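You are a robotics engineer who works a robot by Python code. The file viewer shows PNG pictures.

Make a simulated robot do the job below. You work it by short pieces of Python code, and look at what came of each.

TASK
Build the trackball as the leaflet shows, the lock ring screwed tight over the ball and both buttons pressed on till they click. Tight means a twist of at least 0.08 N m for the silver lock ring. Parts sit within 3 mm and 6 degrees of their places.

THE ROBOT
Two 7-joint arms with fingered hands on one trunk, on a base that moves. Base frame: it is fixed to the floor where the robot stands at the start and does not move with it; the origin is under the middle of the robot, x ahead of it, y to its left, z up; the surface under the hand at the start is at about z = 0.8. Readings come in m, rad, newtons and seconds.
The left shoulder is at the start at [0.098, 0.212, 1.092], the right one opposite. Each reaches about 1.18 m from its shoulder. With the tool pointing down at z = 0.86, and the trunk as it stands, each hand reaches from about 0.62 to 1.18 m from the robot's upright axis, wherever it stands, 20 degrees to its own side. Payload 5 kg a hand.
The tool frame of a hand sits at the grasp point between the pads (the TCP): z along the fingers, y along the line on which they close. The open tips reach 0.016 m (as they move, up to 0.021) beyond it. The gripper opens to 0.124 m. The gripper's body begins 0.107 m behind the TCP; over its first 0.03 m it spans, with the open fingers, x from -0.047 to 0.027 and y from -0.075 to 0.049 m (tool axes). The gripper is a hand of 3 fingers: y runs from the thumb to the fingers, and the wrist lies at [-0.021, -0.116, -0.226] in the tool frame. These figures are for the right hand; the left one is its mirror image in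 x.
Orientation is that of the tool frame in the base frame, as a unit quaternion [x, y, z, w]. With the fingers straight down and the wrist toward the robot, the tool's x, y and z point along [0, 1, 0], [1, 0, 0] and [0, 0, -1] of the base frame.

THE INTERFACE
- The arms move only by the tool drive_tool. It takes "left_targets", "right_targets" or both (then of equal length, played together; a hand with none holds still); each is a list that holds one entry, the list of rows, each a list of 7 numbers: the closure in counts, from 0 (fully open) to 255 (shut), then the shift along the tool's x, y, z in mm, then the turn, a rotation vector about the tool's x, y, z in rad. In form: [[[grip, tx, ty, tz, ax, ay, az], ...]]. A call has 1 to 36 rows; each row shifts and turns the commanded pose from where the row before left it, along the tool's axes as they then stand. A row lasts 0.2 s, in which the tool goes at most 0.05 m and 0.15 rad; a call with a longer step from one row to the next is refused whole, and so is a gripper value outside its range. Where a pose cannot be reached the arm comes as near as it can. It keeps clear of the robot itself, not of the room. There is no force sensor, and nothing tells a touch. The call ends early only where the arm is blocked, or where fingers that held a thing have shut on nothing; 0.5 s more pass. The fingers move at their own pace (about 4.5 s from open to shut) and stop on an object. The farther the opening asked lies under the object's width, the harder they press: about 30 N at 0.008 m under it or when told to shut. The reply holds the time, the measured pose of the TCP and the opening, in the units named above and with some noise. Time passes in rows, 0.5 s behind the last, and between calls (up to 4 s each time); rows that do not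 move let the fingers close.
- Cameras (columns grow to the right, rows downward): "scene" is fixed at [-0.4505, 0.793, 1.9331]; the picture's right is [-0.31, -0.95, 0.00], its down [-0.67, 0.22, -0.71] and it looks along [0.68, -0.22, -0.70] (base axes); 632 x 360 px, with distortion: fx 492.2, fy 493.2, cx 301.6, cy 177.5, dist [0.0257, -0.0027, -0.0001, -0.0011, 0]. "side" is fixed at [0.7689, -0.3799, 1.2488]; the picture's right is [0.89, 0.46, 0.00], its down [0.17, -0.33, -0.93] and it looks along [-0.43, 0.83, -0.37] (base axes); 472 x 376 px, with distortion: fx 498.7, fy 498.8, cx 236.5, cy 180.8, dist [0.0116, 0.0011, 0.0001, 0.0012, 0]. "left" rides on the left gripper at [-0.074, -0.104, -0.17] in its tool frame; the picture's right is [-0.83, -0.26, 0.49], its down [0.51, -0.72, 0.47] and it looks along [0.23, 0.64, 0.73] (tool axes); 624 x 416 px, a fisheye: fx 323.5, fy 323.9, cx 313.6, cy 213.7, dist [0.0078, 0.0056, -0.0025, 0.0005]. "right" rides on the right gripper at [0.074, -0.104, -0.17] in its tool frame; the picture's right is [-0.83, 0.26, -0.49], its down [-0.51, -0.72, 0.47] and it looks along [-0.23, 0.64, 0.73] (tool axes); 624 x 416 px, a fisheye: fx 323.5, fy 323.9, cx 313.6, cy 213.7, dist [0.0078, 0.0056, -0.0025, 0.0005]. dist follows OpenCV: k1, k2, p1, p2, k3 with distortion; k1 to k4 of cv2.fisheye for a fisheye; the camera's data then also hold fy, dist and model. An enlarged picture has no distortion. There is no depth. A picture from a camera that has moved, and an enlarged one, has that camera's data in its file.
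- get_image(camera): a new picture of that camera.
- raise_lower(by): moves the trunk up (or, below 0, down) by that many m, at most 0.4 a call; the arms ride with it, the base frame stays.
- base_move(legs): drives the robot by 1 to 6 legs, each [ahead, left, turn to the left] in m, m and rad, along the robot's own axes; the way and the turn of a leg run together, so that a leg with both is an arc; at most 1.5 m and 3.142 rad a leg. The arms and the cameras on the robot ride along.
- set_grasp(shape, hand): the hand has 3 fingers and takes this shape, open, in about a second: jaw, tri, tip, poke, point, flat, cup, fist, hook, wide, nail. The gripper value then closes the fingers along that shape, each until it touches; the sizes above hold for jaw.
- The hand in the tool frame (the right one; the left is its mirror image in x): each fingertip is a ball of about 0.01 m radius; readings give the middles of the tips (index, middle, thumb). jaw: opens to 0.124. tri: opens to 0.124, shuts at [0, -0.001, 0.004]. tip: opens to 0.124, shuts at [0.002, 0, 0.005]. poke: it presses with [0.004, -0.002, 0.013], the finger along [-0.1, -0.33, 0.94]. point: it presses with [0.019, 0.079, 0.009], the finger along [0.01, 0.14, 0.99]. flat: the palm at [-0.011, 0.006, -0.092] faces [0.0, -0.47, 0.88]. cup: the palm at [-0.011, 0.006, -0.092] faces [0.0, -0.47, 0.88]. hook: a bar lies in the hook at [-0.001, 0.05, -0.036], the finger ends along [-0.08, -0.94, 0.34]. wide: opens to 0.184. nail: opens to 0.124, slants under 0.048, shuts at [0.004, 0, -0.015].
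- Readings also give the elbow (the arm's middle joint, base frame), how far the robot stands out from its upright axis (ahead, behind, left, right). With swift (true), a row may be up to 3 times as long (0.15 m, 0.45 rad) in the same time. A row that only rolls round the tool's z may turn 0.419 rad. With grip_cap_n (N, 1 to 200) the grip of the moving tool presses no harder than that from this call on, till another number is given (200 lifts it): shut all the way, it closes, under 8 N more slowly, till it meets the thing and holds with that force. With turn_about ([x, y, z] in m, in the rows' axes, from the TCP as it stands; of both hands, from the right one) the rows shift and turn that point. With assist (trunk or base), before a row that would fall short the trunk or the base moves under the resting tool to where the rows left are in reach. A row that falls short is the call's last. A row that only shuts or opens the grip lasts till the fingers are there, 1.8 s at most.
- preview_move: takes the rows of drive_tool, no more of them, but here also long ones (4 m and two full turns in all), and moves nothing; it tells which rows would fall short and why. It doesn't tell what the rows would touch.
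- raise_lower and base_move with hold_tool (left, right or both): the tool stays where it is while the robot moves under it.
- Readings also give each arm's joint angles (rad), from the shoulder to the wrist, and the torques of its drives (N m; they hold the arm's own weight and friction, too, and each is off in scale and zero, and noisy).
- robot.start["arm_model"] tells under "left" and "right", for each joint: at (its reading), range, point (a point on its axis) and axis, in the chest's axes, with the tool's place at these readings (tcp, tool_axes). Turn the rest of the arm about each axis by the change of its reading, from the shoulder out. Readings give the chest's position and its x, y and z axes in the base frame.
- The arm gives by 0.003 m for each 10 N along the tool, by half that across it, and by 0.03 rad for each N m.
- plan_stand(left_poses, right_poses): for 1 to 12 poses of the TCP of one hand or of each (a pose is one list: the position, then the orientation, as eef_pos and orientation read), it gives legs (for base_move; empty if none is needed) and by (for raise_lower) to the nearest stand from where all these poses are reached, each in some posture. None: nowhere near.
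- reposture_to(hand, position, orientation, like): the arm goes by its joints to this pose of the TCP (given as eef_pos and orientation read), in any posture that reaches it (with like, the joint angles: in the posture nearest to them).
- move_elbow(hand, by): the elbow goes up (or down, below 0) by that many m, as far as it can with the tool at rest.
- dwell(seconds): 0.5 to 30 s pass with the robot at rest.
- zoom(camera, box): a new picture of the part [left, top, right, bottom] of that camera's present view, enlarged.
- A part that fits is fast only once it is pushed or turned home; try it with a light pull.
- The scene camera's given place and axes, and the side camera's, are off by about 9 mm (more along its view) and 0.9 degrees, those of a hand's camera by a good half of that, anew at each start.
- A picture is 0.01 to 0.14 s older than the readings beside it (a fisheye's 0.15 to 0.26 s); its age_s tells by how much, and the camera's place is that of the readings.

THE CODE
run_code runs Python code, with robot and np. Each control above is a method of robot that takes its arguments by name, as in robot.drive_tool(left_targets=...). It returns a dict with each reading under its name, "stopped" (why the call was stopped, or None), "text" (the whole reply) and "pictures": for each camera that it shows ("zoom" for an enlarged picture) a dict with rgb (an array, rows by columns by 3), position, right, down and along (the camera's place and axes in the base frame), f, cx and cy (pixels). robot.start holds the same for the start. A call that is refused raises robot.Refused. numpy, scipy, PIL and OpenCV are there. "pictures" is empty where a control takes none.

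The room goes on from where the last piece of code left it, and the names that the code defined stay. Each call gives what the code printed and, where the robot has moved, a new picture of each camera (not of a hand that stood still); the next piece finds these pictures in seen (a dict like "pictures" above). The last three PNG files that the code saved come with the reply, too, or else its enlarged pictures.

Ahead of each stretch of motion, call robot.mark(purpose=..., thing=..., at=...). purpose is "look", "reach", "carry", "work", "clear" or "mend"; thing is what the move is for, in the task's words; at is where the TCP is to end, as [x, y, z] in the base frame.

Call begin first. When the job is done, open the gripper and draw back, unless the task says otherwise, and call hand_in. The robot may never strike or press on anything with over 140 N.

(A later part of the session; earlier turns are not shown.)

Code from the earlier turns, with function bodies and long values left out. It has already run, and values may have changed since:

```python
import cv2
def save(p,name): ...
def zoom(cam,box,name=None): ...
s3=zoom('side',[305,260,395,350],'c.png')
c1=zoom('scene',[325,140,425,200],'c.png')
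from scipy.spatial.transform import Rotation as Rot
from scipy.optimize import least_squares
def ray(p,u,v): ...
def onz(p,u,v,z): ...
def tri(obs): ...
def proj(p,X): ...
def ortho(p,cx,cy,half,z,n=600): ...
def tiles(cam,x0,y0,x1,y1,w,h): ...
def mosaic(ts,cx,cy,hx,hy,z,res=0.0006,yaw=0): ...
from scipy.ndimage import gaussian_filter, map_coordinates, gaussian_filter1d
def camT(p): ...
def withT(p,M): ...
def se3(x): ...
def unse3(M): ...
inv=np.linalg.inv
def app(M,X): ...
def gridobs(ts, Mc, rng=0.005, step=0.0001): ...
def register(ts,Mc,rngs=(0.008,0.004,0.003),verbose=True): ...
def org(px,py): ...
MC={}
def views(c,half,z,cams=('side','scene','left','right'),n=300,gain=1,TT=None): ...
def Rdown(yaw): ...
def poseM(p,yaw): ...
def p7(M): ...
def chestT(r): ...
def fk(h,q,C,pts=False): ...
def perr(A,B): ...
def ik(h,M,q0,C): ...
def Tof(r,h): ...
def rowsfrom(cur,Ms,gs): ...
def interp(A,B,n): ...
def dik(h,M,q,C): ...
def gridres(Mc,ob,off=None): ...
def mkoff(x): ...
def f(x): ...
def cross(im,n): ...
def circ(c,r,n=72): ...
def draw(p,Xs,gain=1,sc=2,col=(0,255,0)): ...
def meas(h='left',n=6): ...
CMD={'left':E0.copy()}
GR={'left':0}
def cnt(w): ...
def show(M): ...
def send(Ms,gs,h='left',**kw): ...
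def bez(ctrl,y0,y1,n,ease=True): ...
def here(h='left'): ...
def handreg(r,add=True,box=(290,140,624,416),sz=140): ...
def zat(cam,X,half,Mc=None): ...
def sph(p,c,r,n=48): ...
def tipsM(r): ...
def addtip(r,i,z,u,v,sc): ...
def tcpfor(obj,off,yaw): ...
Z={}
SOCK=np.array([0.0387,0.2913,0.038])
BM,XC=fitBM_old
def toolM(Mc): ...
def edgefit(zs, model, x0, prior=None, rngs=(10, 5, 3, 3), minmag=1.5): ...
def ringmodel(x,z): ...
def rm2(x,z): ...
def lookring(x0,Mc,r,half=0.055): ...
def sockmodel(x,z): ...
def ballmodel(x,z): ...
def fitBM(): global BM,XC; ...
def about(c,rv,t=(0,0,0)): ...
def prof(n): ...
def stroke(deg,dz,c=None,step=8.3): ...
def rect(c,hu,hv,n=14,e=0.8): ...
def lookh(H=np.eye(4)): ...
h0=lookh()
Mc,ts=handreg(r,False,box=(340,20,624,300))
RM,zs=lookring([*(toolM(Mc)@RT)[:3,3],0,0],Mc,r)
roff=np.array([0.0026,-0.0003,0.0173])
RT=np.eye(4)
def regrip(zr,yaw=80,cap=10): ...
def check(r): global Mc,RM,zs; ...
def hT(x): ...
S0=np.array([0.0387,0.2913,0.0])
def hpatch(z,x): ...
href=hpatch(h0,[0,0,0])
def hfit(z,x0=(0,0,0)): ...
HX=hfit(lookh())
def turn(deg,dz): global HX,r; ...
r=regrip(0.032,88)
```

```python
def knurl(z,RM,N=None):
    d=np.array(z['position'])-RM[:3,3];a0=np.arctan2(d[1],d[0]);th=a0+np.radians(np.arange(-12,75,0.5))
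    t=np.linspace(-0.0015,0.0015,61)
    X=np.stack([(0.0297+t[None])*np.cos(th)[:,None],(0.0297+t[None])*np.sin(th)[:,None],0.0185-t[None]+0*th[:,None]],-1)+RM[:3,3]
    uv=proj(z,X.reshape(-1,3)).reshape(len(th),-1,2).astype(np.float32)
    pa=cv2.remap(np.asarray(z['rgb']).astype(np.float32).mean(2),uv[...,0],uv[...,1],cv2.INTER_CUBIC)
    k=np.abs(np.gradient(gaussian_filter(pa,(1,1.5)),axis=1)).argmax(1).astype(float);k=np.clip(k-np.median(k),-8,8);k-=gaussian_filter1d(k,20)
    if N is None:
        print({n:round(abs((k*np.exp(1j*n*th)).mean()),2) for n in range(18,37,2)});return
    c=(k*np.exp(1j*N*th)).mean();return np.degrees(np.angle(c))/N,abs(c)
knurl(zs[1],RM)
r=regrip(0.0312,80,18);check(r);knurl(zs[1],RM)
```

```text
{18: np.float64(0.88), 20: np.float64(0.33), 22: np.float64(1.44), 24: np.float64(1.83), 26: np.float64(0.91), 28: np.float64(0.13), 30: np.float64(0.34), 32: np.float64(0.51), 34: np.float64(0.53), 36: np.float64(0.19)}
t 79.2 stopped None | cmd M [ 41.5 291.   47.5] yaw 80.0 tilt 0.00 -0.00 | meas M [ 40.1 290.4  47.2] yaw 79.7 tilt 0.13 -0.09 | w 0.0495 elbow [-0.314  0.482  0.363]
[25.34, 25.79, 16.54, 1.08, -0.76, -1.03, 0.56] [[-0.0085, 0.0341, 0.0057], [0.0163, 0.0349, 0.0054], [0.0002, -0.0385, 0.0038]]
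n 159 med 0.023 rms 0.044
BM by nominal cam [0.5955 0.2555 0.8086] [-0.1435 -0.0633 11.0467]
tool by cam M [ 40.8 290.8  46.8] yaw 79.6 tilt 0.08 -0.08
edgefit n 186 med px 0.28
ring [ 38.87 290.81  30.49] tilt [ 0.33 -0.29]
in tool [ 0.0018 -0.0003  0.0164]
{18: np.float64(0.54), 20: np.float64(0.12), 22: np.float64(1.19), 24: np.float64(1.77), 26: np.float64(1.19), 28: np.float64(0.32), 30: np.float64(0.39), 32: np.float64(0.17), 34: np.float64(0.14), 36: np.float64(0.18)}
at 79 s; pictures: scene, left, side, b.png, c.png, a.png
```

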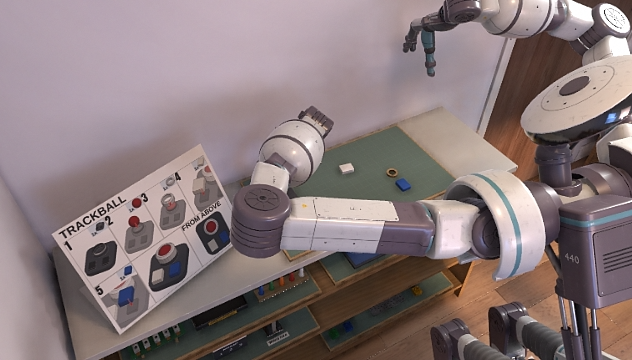

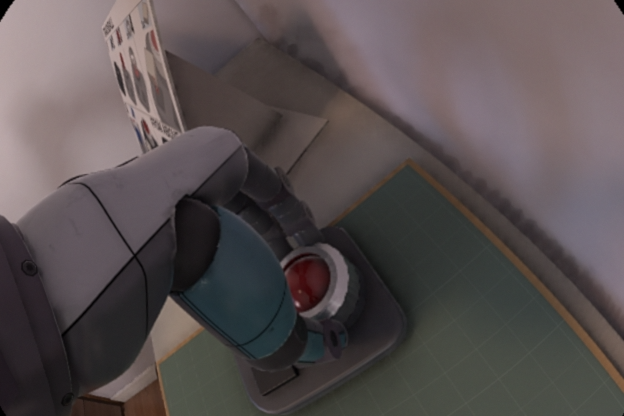

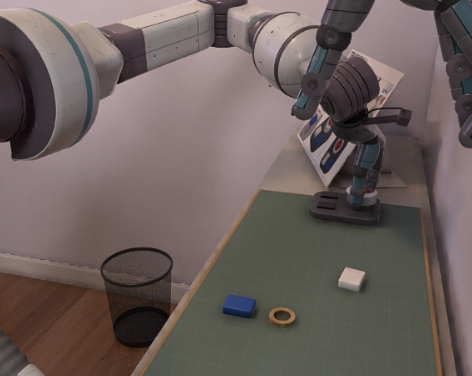

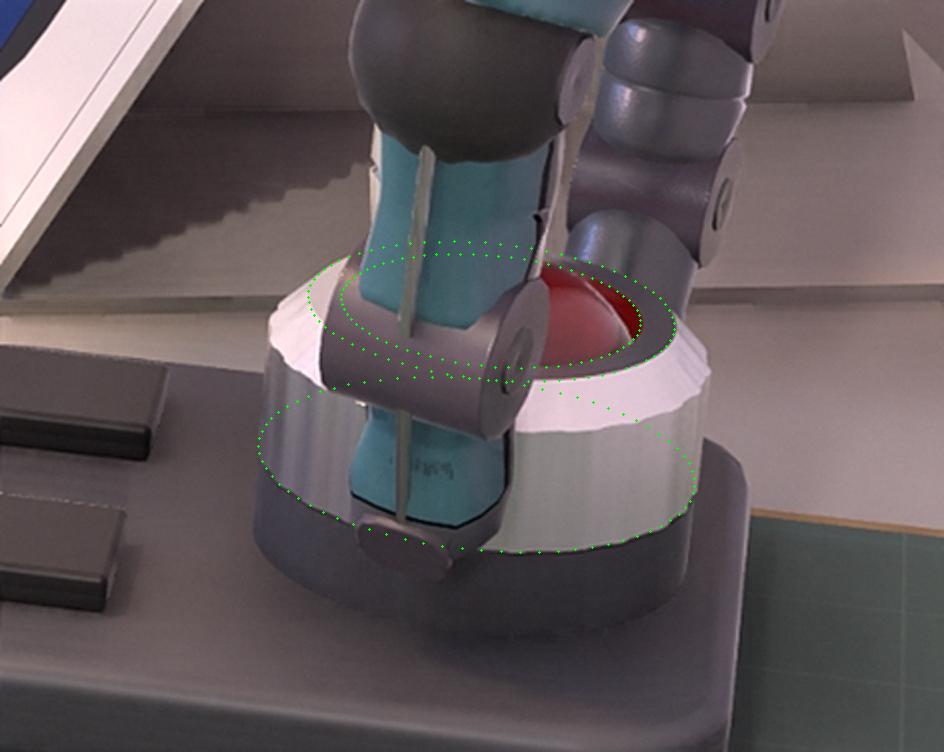

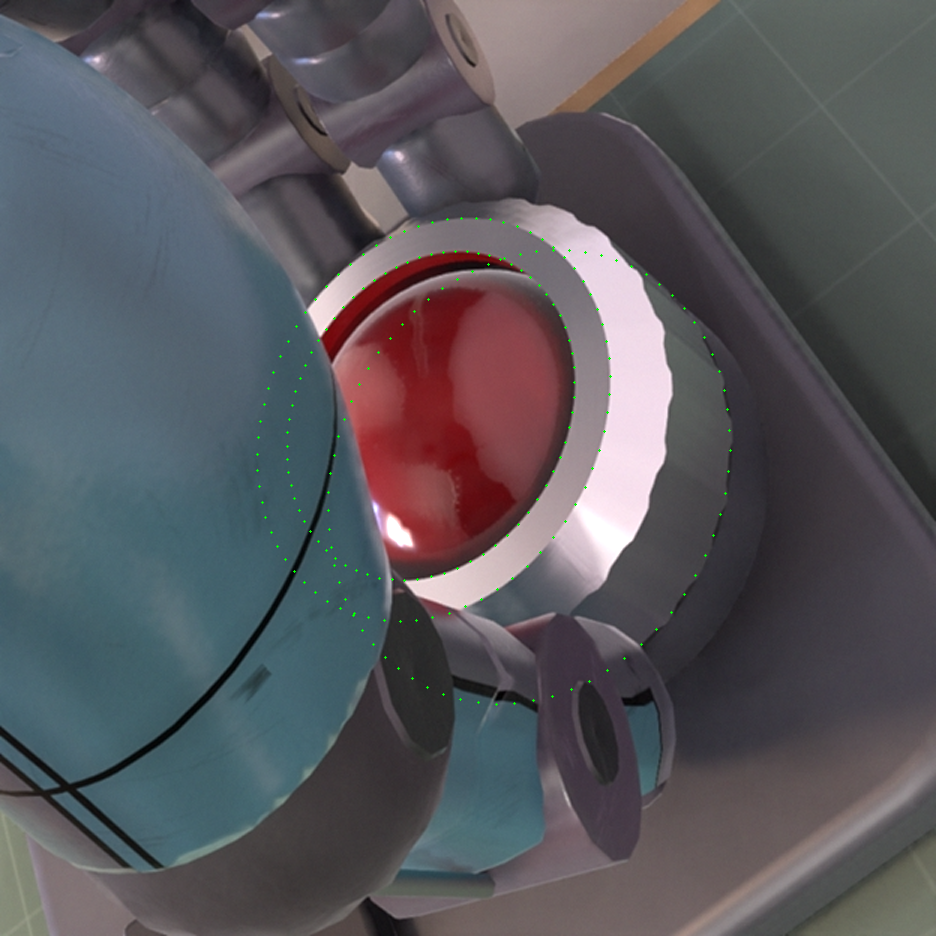

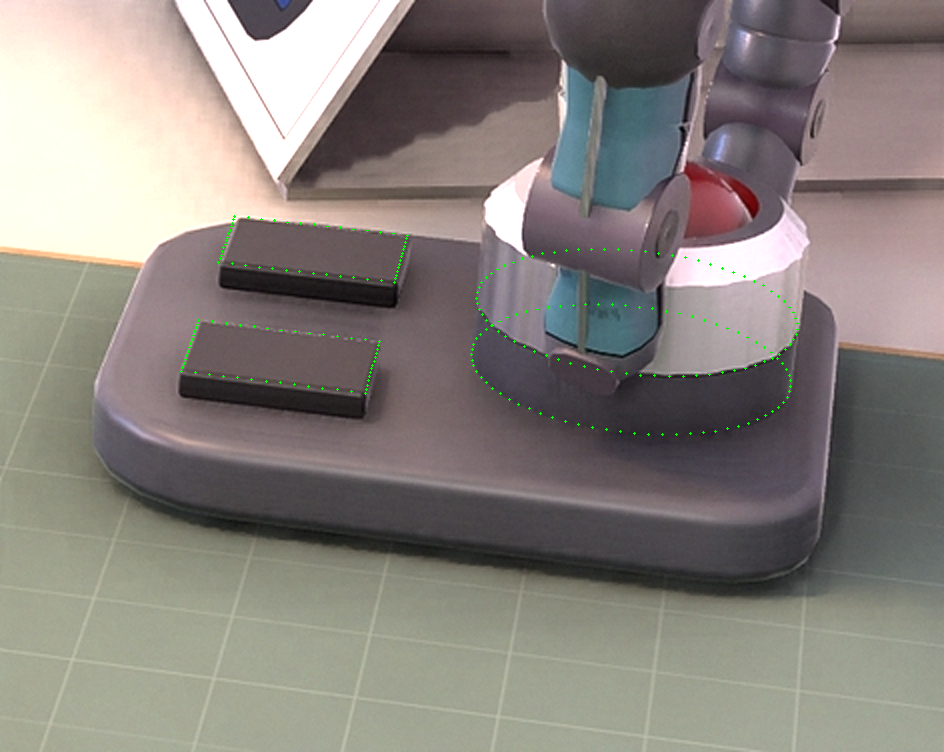

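```python
def yawM(m): return Rot.from_matrix(m[:3,:3]@Rdown(0).T).as_euler('zyx',degrees=True)[0]
def relphase():
    ph,a=knurl(zs[1],RM,24);return (ph-yawM(toolM(Mc)))%15,a,ph
ph0=relphase()[0];print(relphase())
def tstep(deg,dz):
    global r,HX
    c=(inv(BM)@CMD['left']@RT)[:3,3]
    Ms=[about(c,[0,0,np.radians(deg)*a],[0,0,dz*a])@CMD['left'] for a in (1/3,2/3,1)]
    robot.mark(purpose='work',thing='lock ring',at=list(Ms[-1][:3,3]))
    r=send(Ms,255);check(r);HX=hfit(lookh(),HX)
    ph,a,pa=relphase();sl=(ph-ph0+5)%15-5;print('slip',round(sl,2),'amp',round(a,2),'abs',round(pa,2));print()
    return abs(np.degrees(HX[2]))<1.0 and abs(sl)<2 and r['stopped'] is None
for deg,dz in [(-20,-0.003),(-20,-0.0003),(-20,-0.0001),(-20,-0.0001),(-20,-0.0001),(-12,-0.0001),(-12,-0.0001)]:
    if not tstep(deg,dz): break
```

```text
(np.float64(8.904779795731201), np.float64(1.7687296286310503), np.float64(-1.4558889208656511))
t 80.3 stopped None | cmd M [ 41.3 290.2  44.5] yaw 60.0 tilt 0.00 -0.00 | meas M [ 40.4 289.8  46.7] yaw 60.0 tilt 0.00 -0.00 | w 0.049 elbow [-0.355  0.506  0.307]
[19.1, 26.59, 16.07, 4.14, -0.61, -0.37, 0.51] [[-0.0085, 0.0341, 0.0057], [0.0163, 0.0349, 0.0054], [0.0002, -0.0385, 0.0038]]
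n 217 med 0.026 rms 0.043
BM by nominal cam [0.5935 0.2548 0.8081] [-0.2735 -0.0713 10.7903]
tool by cam M [ 41.  290.3  46.9] yaw 60.0 tilt 0.00 0.04
edgefit n 204 med px 0.32
ring [ 38.98 290.62  30.45] tilt [ 0.08 -0.3 ]
in tool [ 0.0019 -0.0007  0.0165]
housing shift [-0.06 -0.18] turn -0.08 res 0.13
slip -0.53 amp 1.78 abs -6.6

t 81.3 stopped None | cmd M [ 40.8 289.4  44.2] yaw 40.0 tilt 0.00 -0.00 | meas M [ 39.  289.   47.3] yaw 40.1 tilt 0.14 0.21 | w 0.0497 elbow [-0.4    0.517  0.231]
[14.95, 28.59, 14.43, 4.64, -0.31, -0.57, 0.55] [[-0.0085, 0.0341, 0.0057], [0.0163, 0.0349, 0.0054], [-0.0015, -0.0384, 0.0036]]
n 284 med 0.025 rms 0.04
BM by nominal cam [0.5784 0.2553 0.8084] [-0.1694 -0.0255  7.9687]
tool by cam M [ 40.5 289.4  46.5] yaw 43.0 tilt 0.11 0.37
edgefit n 227 med px 0.26
ring [ 38.88 290.57  30.44] tilt [ 0.18 -0.11]
in tool [ 0.0019 -0.0005  0.0161]
housing shift [-0.06 -0.19] turn -0.13 res 0.1
slip 0.27 amp 1.76 abs 7.15

t 82.3 stopped None | cmd M [ 40.1 288.9  44.1] yaw 20.0 tilt 0.00 -0.00 | meas M [ 38.5 288.6  47.2] yaw 19.9 tilt -0.30 0.35 | w 0.0502 elbow [-0.436  0.512  0.175]
[12.63, 28.49, 14.82, 6.08, -0.2, -0.2, 0.44] [[-0.0091, 0.0351, 0.0049], [0.0163, 0.0349, 0.0054], [-0.0007, -0.0367, 0.0034]]
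n 337 med 0.023 rms 0.037
BM by nominal cam [0.5847 0.2568 0.8087] [-0.2701 -0.2177  9.4024]
tool by cam M [ 39.8 288.9  46.3] yaw 21.4 tilt 0.04 0.39
edgefit n 240 med px 0.25
ring [ 38.91 290.58  30.3 ] tilt [ 0.12 -0.12]
in tool [ 0.0018 -0.0002  0.0161]
housing shift [-0.02 -0.25] turn -0.2 res 0.08
slip 0.76 amp 1.76 abs 1.1

t 83.3 stopped None | cmd M [ 39.2 288.6  44. ] yaw 0.0 tilt 0.00 -0.00 | meas M [ 38.5 288.5  46.3] yaw 0.0 tilt -0.25 0.06 | w 0.0499 elbow [-0.455  0.507  0.148]
[11.39, 27.96, 15.16, 6.1, 0.27, -0.05, 0.62] [[-0.0092, 0.034, 0.0047], [0.0163, 0.0349, 0.0054], [-0.0011, -0.0373, 0.003]]
n 377 med 0.022 rms 0.033
BM by nominal cam [0.581  0.2577 0.8087] [-0.2604  0.0996  8.3703]
tool by cam M [ 39.3 288.6  46.1] yaw 2.5 tilt -0.21 0.32
edgefit n 235 med px 0.25
ring [ 38.9  290.55  30.2 ] tilt [ 0.07 -0.12]
in tool [ 0.0019 -0.0003  0.0159]
housing shift [ 0.04 -0.31] turn -0.23 res 0.07
slip 0.13 amp 1.76 abs -3.5

t 84.2 stopped None | cmd M [ 38.3 288.7  43.9] yaw -20.0 tilt 0.00 -0.00 | meas M [ 38.2 289.2  46. ] yaw -19.9 tilt -0.54 0.44 | w 0.0499 elbow [-0.459  0.507  0.144]
[11.85, 29.83, 14.52, 7.36, 1.05, -0.14, 0.54] [[-0.0094, 0.035, 0.005], [0.0163, 0.0349, 0.0054], [-0.0011, -0.0373, 0.003]]
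n 376 med 0.02 rms 0.032
BM by nominal cam [0.5844 0.2573 0.8059] [-0.0702 -0.0358  9.2123]
tool by cam M [ 38.6 288.6  46. ] yaw -18.1 tilt -0.36 0.30
edgefit n 239 med px 0.24
ring [ 38.92 290.55  30.09] tilt [ 0.07 -0.11]
in tool [ 0.0018 -0.0004  0.0159]
housing shift [ 0.01 -0.3 ] turn -0.22 res 0.07
slip 1.19 amp 1.8 abs 6.95

t 85.2 stopped None | cmd M [ 37.8 288.8  43.8] yaw -32.0 tilt 0.00 -0.00 | meas M [ 37.4 289.1  45.7] yaw -31.6 tilt -0.36 0.03 | w 0.0504 elbow [-0.452  0.506  0.151]
[11.99, 29.64, 14.86, 6.48, 0.57, -0.07, 0.29] [[-0.0079, 0.035, 0.005], [0.0157, 0.0322, 0.0047], [-0.0045, -0.0368, 0.0036]]
n 498 med 0.029 rms 0.044
BM by nominal cam [0.5861 0.256  0.8083] [-0.2469  0.0339  9.3583]
tool by cam M [ 38.  288.5  46. ] yaw -30.0 tilt -0.29 0.34
edgefit n 231 med px 0.54
ring [ 38.04 289.47  29.96] tilt [-0.02  0.08]
in tool [ 0.0007 -0.0005  0.016 ]
housing shift [-1.   -1.84] turn -2.65 res 0.07
slip 4.28 amp 1.8 abs -1.81
at 85 s; pictures: scene, left, side, b.png, c.png, a.png
```

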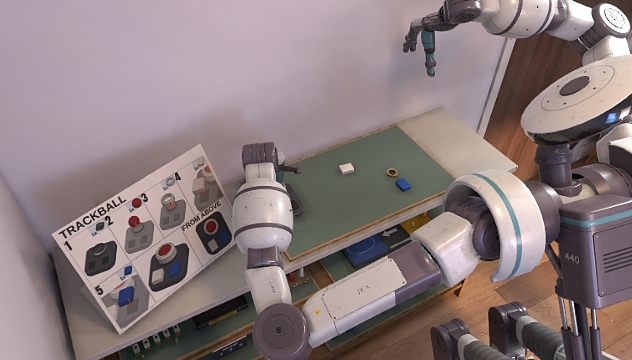

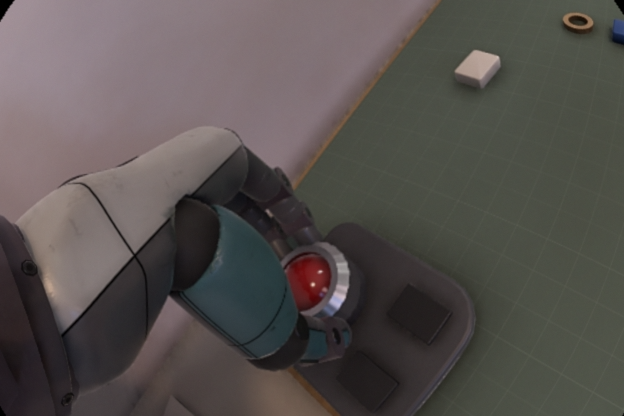

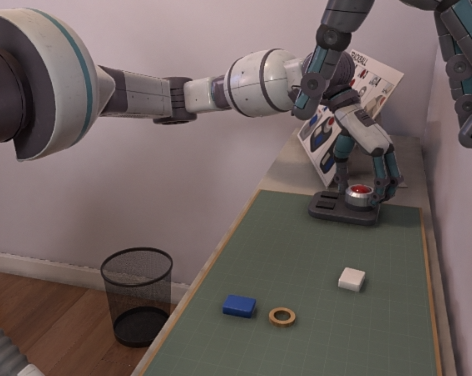

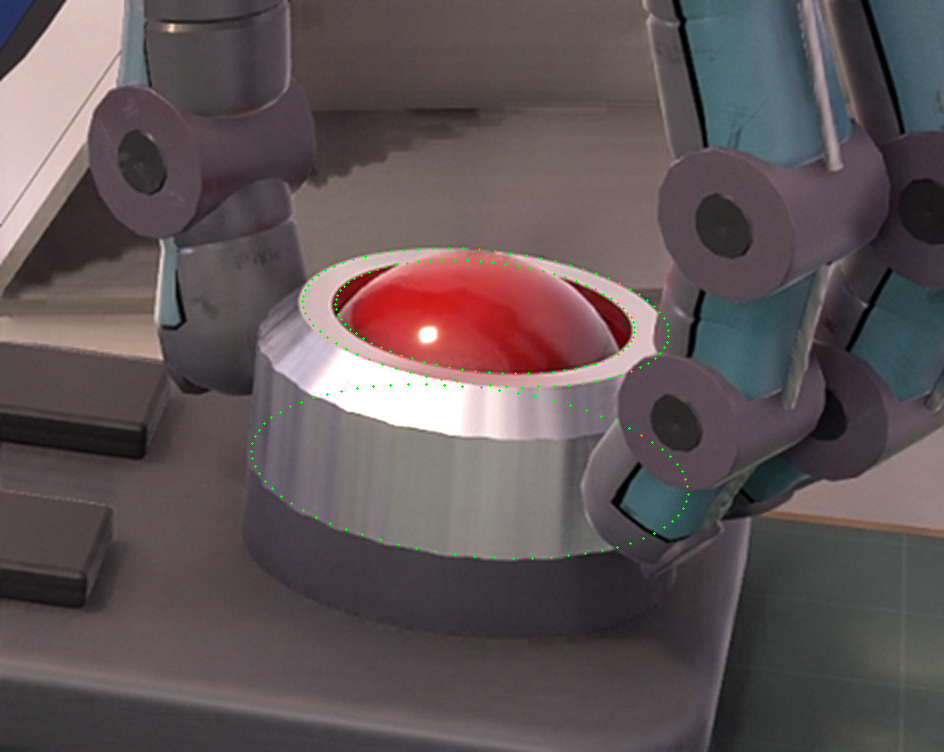

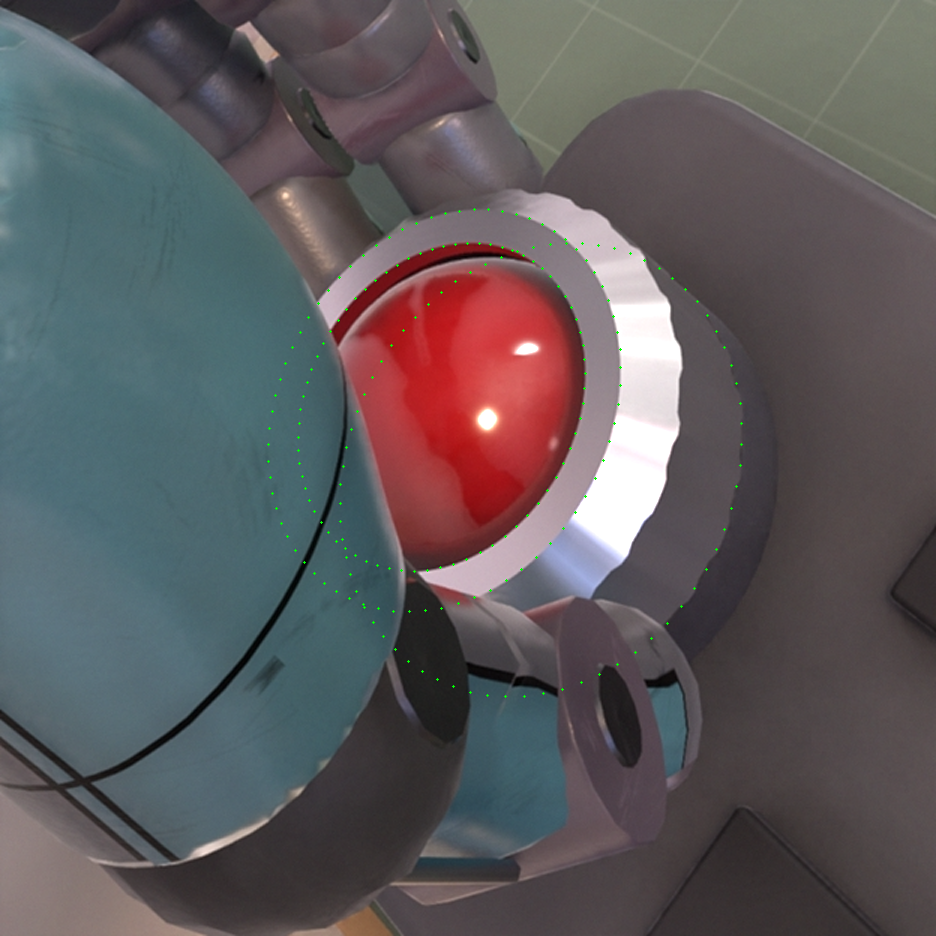

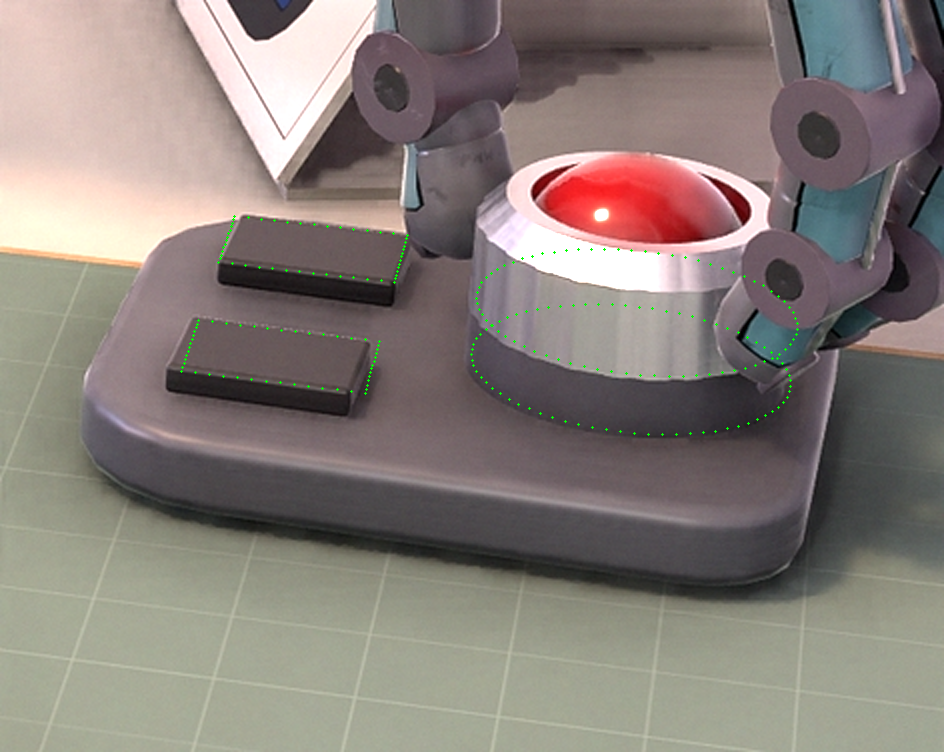

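```python
rL0=r
rL=robot.dwell(seconds=0.5);check(rL);HX=hfit(lookh(),HX);print('phase',relphase())
robot.mark(purpose='clear',thing='lock ring',at=list(CMD['left'][:3,3]))
r=send([CMD['left']],cnt(0.068));check(r);HX=hfit(lookh(),HX);print('phase',relphase())
def jac(r):
    q=np.array(r['left_joint angles']);C=chestT(r);F=fk('left',q,C)
    return np.stack([perr(fk('left',q+1e-5*np.eye(7)[i],C),F)/1e-5 for i in range(7)],1)
def wrench(r,dt):
    sd=np.array([.5,.5,.5,.4,.15,.15,.06]);A=jac(r).T/sd[:,None]
    return np.linalg.lstsq(A,dt/sd,rcond=None)[0],np.sqrt(np.diag(inv(A.T@A)))
dt=(np.array(rL['left_joint torques'])+rL0['left_joint torques'])/2-r['left_joint torques'];print(dt,wrench(r,dt),jac(r)[:,6])
```

```text
[11.52, 30.2, 15.21, 6.27, 0.64, 0.0, 0.24] [[-0.0079, 0.035, 0.005], [0.0157, 0.0322, 0.0047], [-0.0045, -0.0368, 0.0036]]
n 508 med 0.029 rms 0.046
BM by nominal cam [0.5954 0.2568 0.8074] [-0.0691  0.0637 11.1238]
tool by cam M [ 37.6 288.2  46. ] yaw -31.7 tilt -0.27 0.16
edgefit n 237 med px 0.25
ring [ 37.61 288.99  30.06] tilt [0.04 0.01]
in tool [ 0.0006 -0.0005  0.0159]
housing shift [-1.09 -1.84] turn -2.82 res 0.08
phase (np.float64(13.78044207356778), np.float64(1.765135500073769), np.float64(-2.881828264423708))
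t 87.1 stopped None | cmd M [ 37.8 288.8  43.8] yaw -32.0 tilt 0.00 -0.00 | meas M [ 36.9 289.1  45.2] yaw -32.0 tilt -0.15 -0.06 | w 0.0675 elbow [-0.452  0.506  0.151]
[14.44, 31.59, 17.11, 6.82, 0.73, 0.58, 0.54] [[-0.0081, 0.0437, 0.0059], [0.0146, 0.0438, 0.0053], [-0.0007, -0.0451, 0.0033]]
n 511 med 0.029 rms 0.045
BM by nominal cam [0.5955 0.2577 0.8073] [-0.1274  0.1405 10.966 ]
tool by cam M [ 36.8 288.4  43.8] yaw -32.2 tilt -0.06 0.03
edgefit n 239 med px 0.25
ring [ 37.64 288.98  30.11] tilt [ 0.04 -0.04]
in tool [0.0009 0.0004 0.0137]
housing shift [-0.99 -1.87] turn -2.86 res 0.12
phase (np.float64(14.351648720796078), np.float64(1.8117585596370684), np.float64(-2.8500065562925005))
[-2.685 -1.67  -2.075 -0.445 -0.125 -0.615 -0.275] (array([-1.9492,  0.8931, -4.8144, -0.1575, -0.3826, -0.2207]), array([2.0589, 0.9226, 0.8184, 0.2479, 0.4608, 0.202 ])) [-0.0001 -0.0464  0.0128 -0.5614  0.221   0.7975]
at 87 s; pictures: scene, left, side, b.png, c.png, a.png
```

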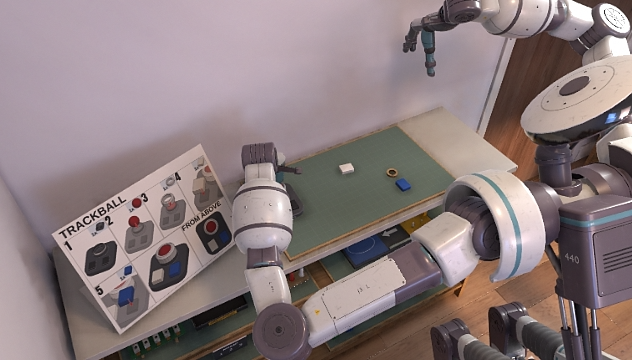

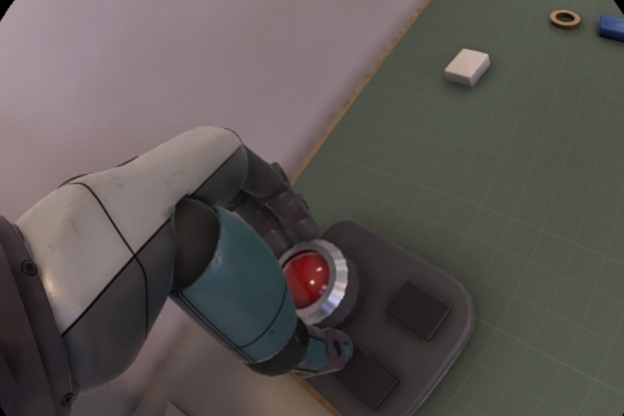

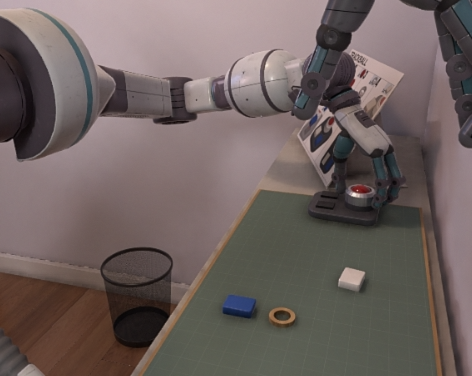

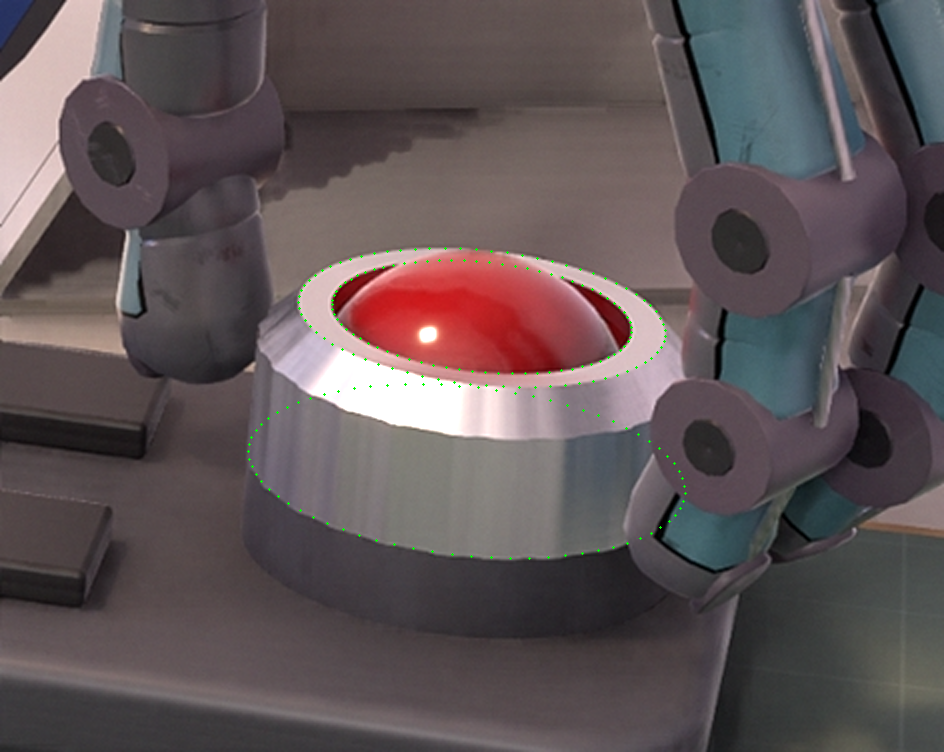

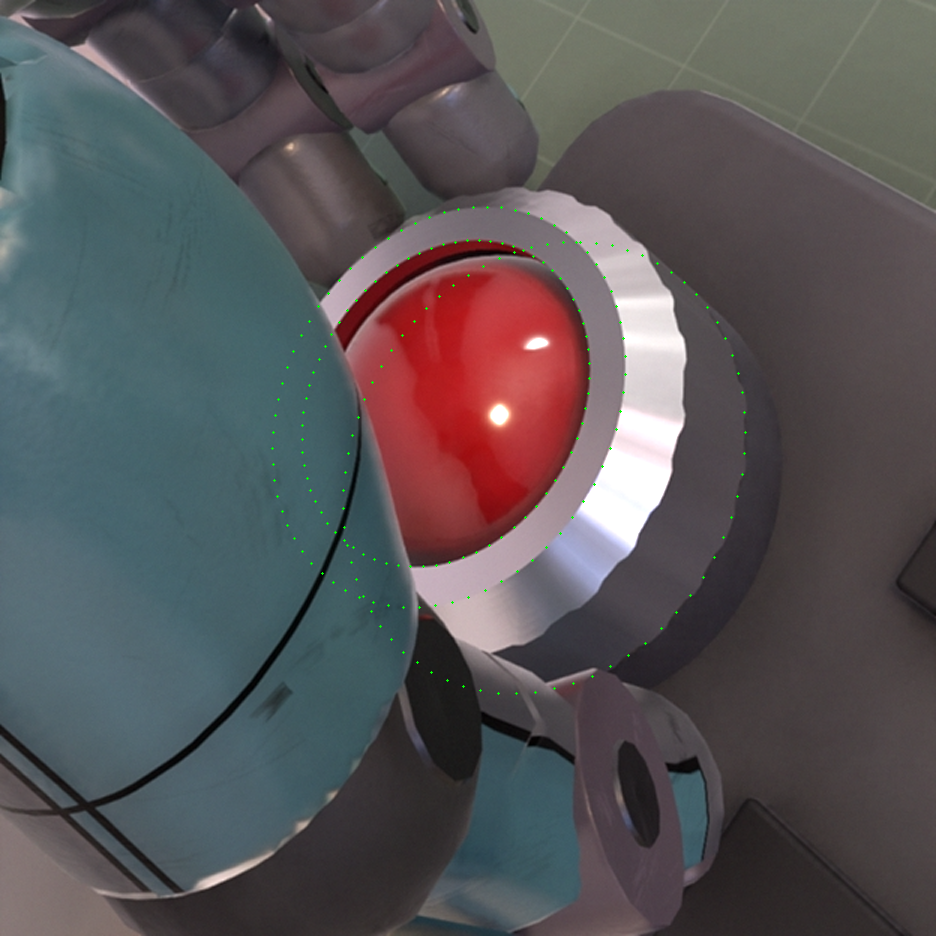

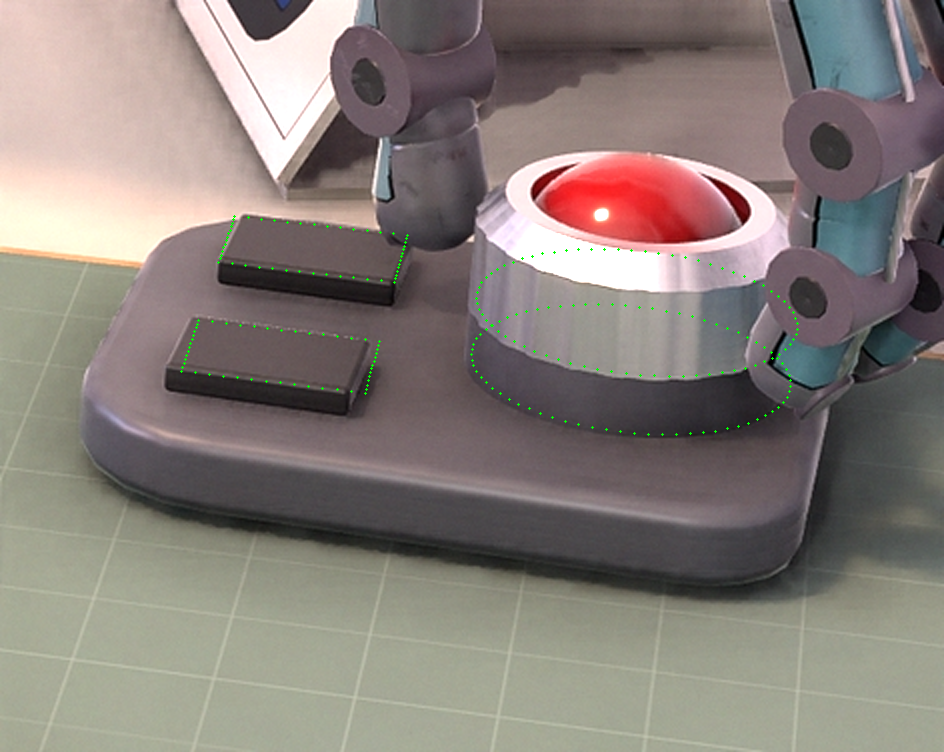

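```python
RING_PH=(relphase()[2]-np.degrees(HX[2]))%15
WH=np.array([0.0425,0.0312,0.0]);woff=np.array([0.003,-0.0007,0.0145]);wy=-9.5
g=tcpfor(WH,woff,wy);p,y=here()
robot.mark(purpose='reach',thing='white button',at=list(app(BM,g)))
h=g+[0,0,0.02]
Ms=bez([p,p+[0,0,0.05],p+[0,0,0.07],p+[0,0,0.07],h+[0,0,0.08],h+[0,0,0.03],h],y,wy,15)
print(np.array([(inv(BM)@m)[:3,3] for m in Ms])[:7])
r=send(Ms,[cnt(0.068)]*4+[cnt(0.046)]*11)
r=robot.dwell(seconds=0.5);print(r['clock'],show(Tof(r,'left')),r['left_fingertips'])
Mc,ts=handreg(r)
BL,BW,BH=0.021,0.01575,0.012
def boxpts(M):
    return np.vstack([app(M,rect([0,0,z],BL,BW,n=20,e=0.93)[0]) for z in (0,BH)])
WM=se3([*WH,0,0,np.radians(wy+90)])
for cam,n,m,sc in [('side','b',None,2),('left','c',Mc,1.5)]:
    z=Z[cam]=zat(cam,WH+[0,0,0.018],0.05,m);save(draw(z,[boxpts(WM)]+[sph(z,t,0.01) for t in app(toolM(Mc),r['left_fingertips'])],1.3,sc),n+'.png')
```

```text
[[0.0378 0.2888 0.0535]
 [0.0378 0.2886 0.0685]
 [0.0379 0.2844 0.0876]
 [0.0382 0.2657 0.1007]
 [0.0387 0.2398 0.1049]
 [0.0392 0.2114 0.1055]
 [0.0398 0.1818 0.104 ]]
t 90.5 stopped None | cmd M [42.7 28.1 34.5] yaw -9.5 tilt 0.00 -0.00 | meas M [40.5 28.  35. ] yaw -9.9 tilt 0.07 0.09 | w 0.0471 elbow [-0.254  0.447  0.399]
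91.0 M [40.4 27.9 35.1] yaw -9.4 tilt 0.09 -0.07 [[-0.0092, 0.0319, 0.0039], [0.0149, 0.0335, 0.0057], [0.0003, -0.0334, 0.004]]
n 234 med 0.018 rms 0.035
BM by nominal cam [0.593  0.2561 0.8074] [-0.0371  0.062  11.1124]
tool by cam M [41.  28.2 35.1] yaw -9.7 tilt 0.05 0.09
at 91 s; pictures: scene, left, side, b.png, c.png
```

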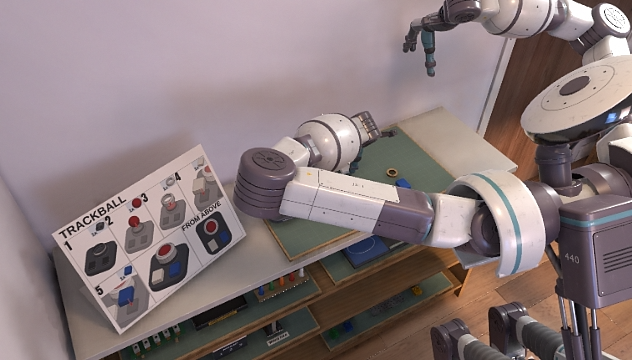

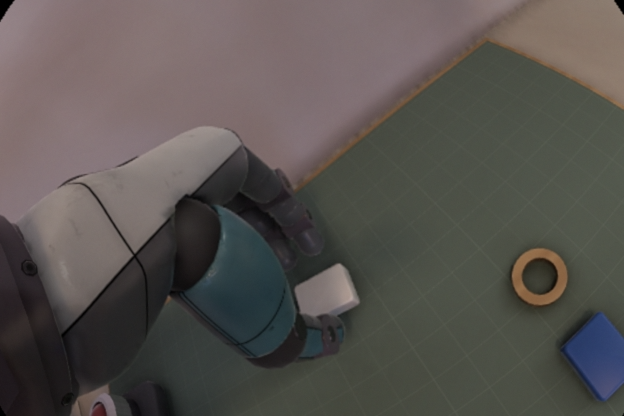

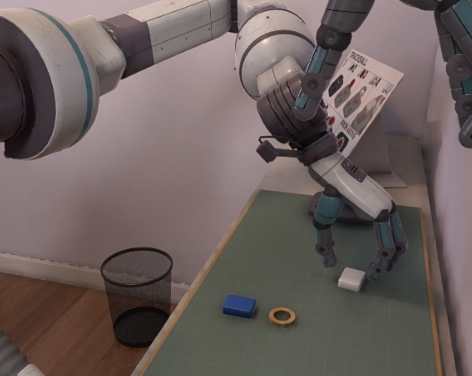

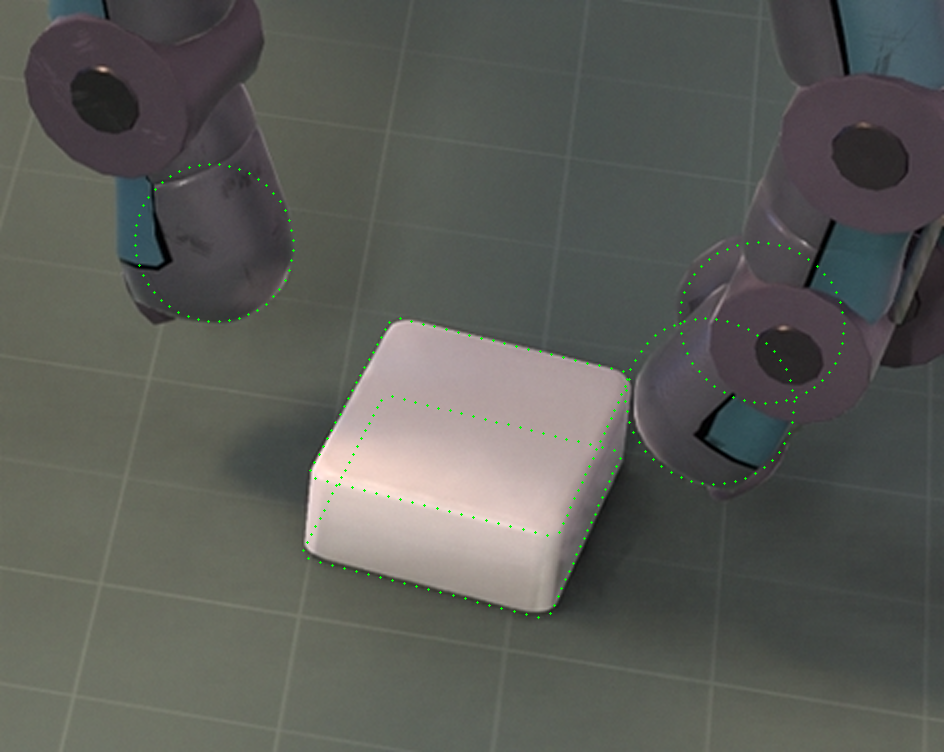

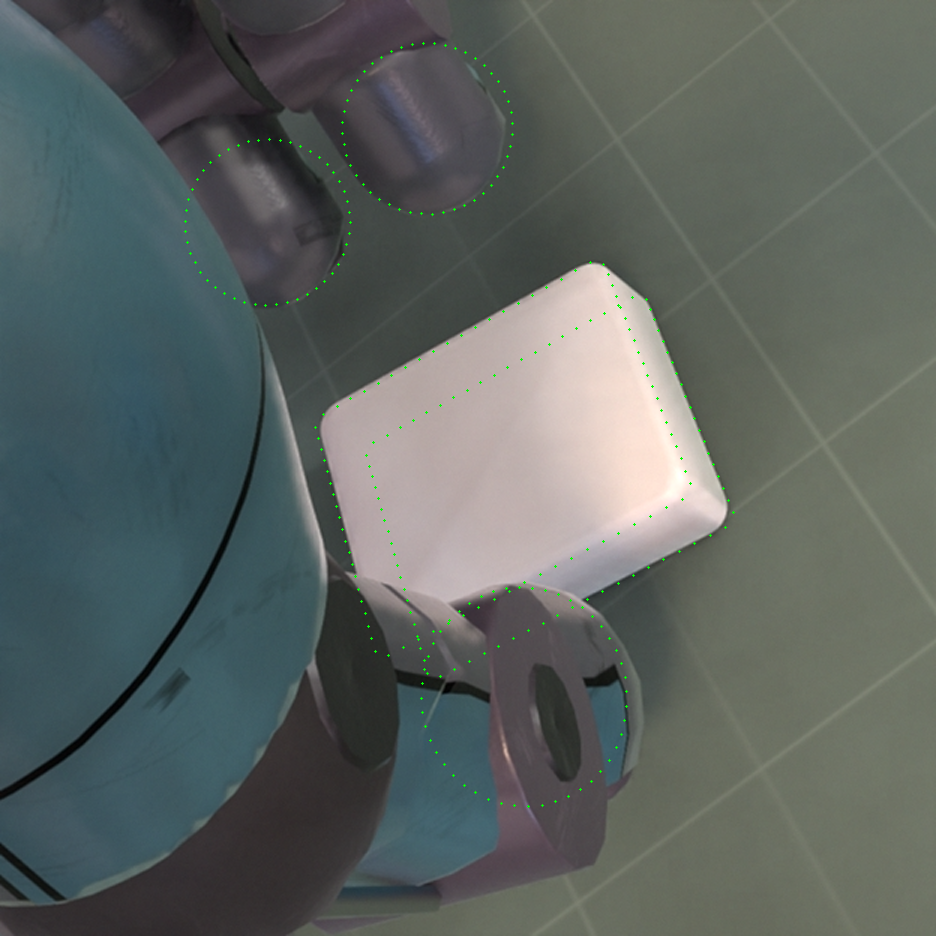

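```python
def rbox(M,M0,z,dims,n=16):
    L,Wd,H,rho=dims;h=np.array([L-rho,Wd-rho,H/2-rho]);c0=app(inv(M0),z['position'])-[0,0,H/2];c=app(inv(M),z['position'])-[0,0,H/2]
    h0=np.array([0.019,0.014,0.004]);P=[];Tn=[]
    for a in range(3):
        b,d=[k for k in range(3) if k!=a]
        for sb in(-1,1):
            for sd in(-1,1):
                if (sb*c0[b]>h0[b])==(sd*c0[d]>h0[d]): continue
                for t in np.linspace(-.85,.85,n if a<2 else 6):
                    x=np.zeros(3);x[a]=t*h[a];x[b]=sb*h[b];x[d]=sd*h[d];e=np.eye(3)[a];nn=np.cross(e,x-c);nn/=np.linalg.norm(nn)
                    if nn[b]*sb+nn[d]*sd<0: nn=-nn
                    P.append(x+rho*nn+[0,0,H/2]);Tn.append(e)
    return app(M,np.array(P)),np.array(Tn)@M[:3,:3].T
zz=[Z['side'],Z['left'],withT(c1,MC['scene']),withT(s3,MC['side'])]
x=edgefit(zz,lambda x,z:rbox(WM@se3([x[0],x[1],0,0,0,x[2]]),WM,z,x[3:]),[0,0,0,BL,BW,BH,0.0015],rngs=(5,3,3),prior=lambda x:(x[6:]-0.0015)/0.0005);print(x*1000)
DIM=x[3:];WM=WM@se3([x[0],x[1],0,0,0,x[2]])
def lookbox(M0,Mc,extra=()):
    c=M0[:3,3]+[0,0,0.006];zs=[zat('side',c,0.05),zat('left',c,0.05,Mc)]+[zat(k,c,0.05) for k in extra]
    x=edgefit(zs,lambda x,z:rbox(M0@se3(x),M0,z,DIM),np.zeros(6),rngs=(10,6,3,3),prior=lambda x:x/np.array([.002]*3+[.03]*3));M=M0@se3(x)
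    print('box',(M[:3,3]*1000).round(2),'yaw,tilts',Rot.from_matrix(M[:3,:3]).as_euler('zyx',degrees=True).round(2),'in tool',((inv(toolM(Mc))@M)[:3,3]*1000).round(2))
    for z,n,sc in zip(zs,'bca',(2,1.5,2)): save(draw(z,[rbox(M,M0,z,DIM)[0]],1.4,sc),n+'.png')
    return M,zs
wy=Rot.from_matrix(WM[:3,:3]).as_euler('zyx',degrees=True)[0]-90;print(wy)
g=tcpfor(WM[:3,3],woff,wy);p,y=here();gg=p+(g-toolM(Mc)[:3,3])
robot.mark(purpose='reach',thing='white button',at=list(app(BM,g)))
Ms=bez([p,gg+[0,0,0.01],gg],y,wy,4)
r=send(Ms+[Ms[-1]],[GR['left']]*4+[255],grip_cap_n=7);print(r['left_fingertips'],r['left_joint torques'])
Mc,ts=handreg(r,False)
BM_,zs=lookbox(WM,Mc)
```

```text
edgefit n 290 med px 0.25
[-0.1608 -0.3208 -7.0567 21.0832 16.0506 12.7765  1.4698]
-9.904316295295018
t 94.0 stopped None | cmd M [44.7 27.8 13.9] yaw -9.9 tilt 0.00 -0.00 | meas M [42.6 28.3 17.2] yaw -10.1 tilt 0.16 0.03 | w 0.0297 elbow [-0.248  0.444  0.396]
[[-0.0087, 0.0219, 0.004], [0.0151, 0.02, 0.0049], [0.0, -0.0277, 0.0027]] [26.21, 16.02, 13.51, 1.6, -0.56, -0.2, 0.45]
n 185 med 0.017 rms 0.032
BM by nominal cam [0.5915 0.2575 0.8078] [-0.1173  0.2362 10.9996]
tool by cam M [42.1 27.4 15.9] yaw -10.1 tilt 0.08 0.06
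edgefit n 112 med px 0.26
box [39.84 31.45  0.04] yaw,tilts [83.35 -0.12 -0.02] in tool [ 3.61 -2.95 15.88]
at 94 s; pictures: scene, left, side, b.png, c.png
```

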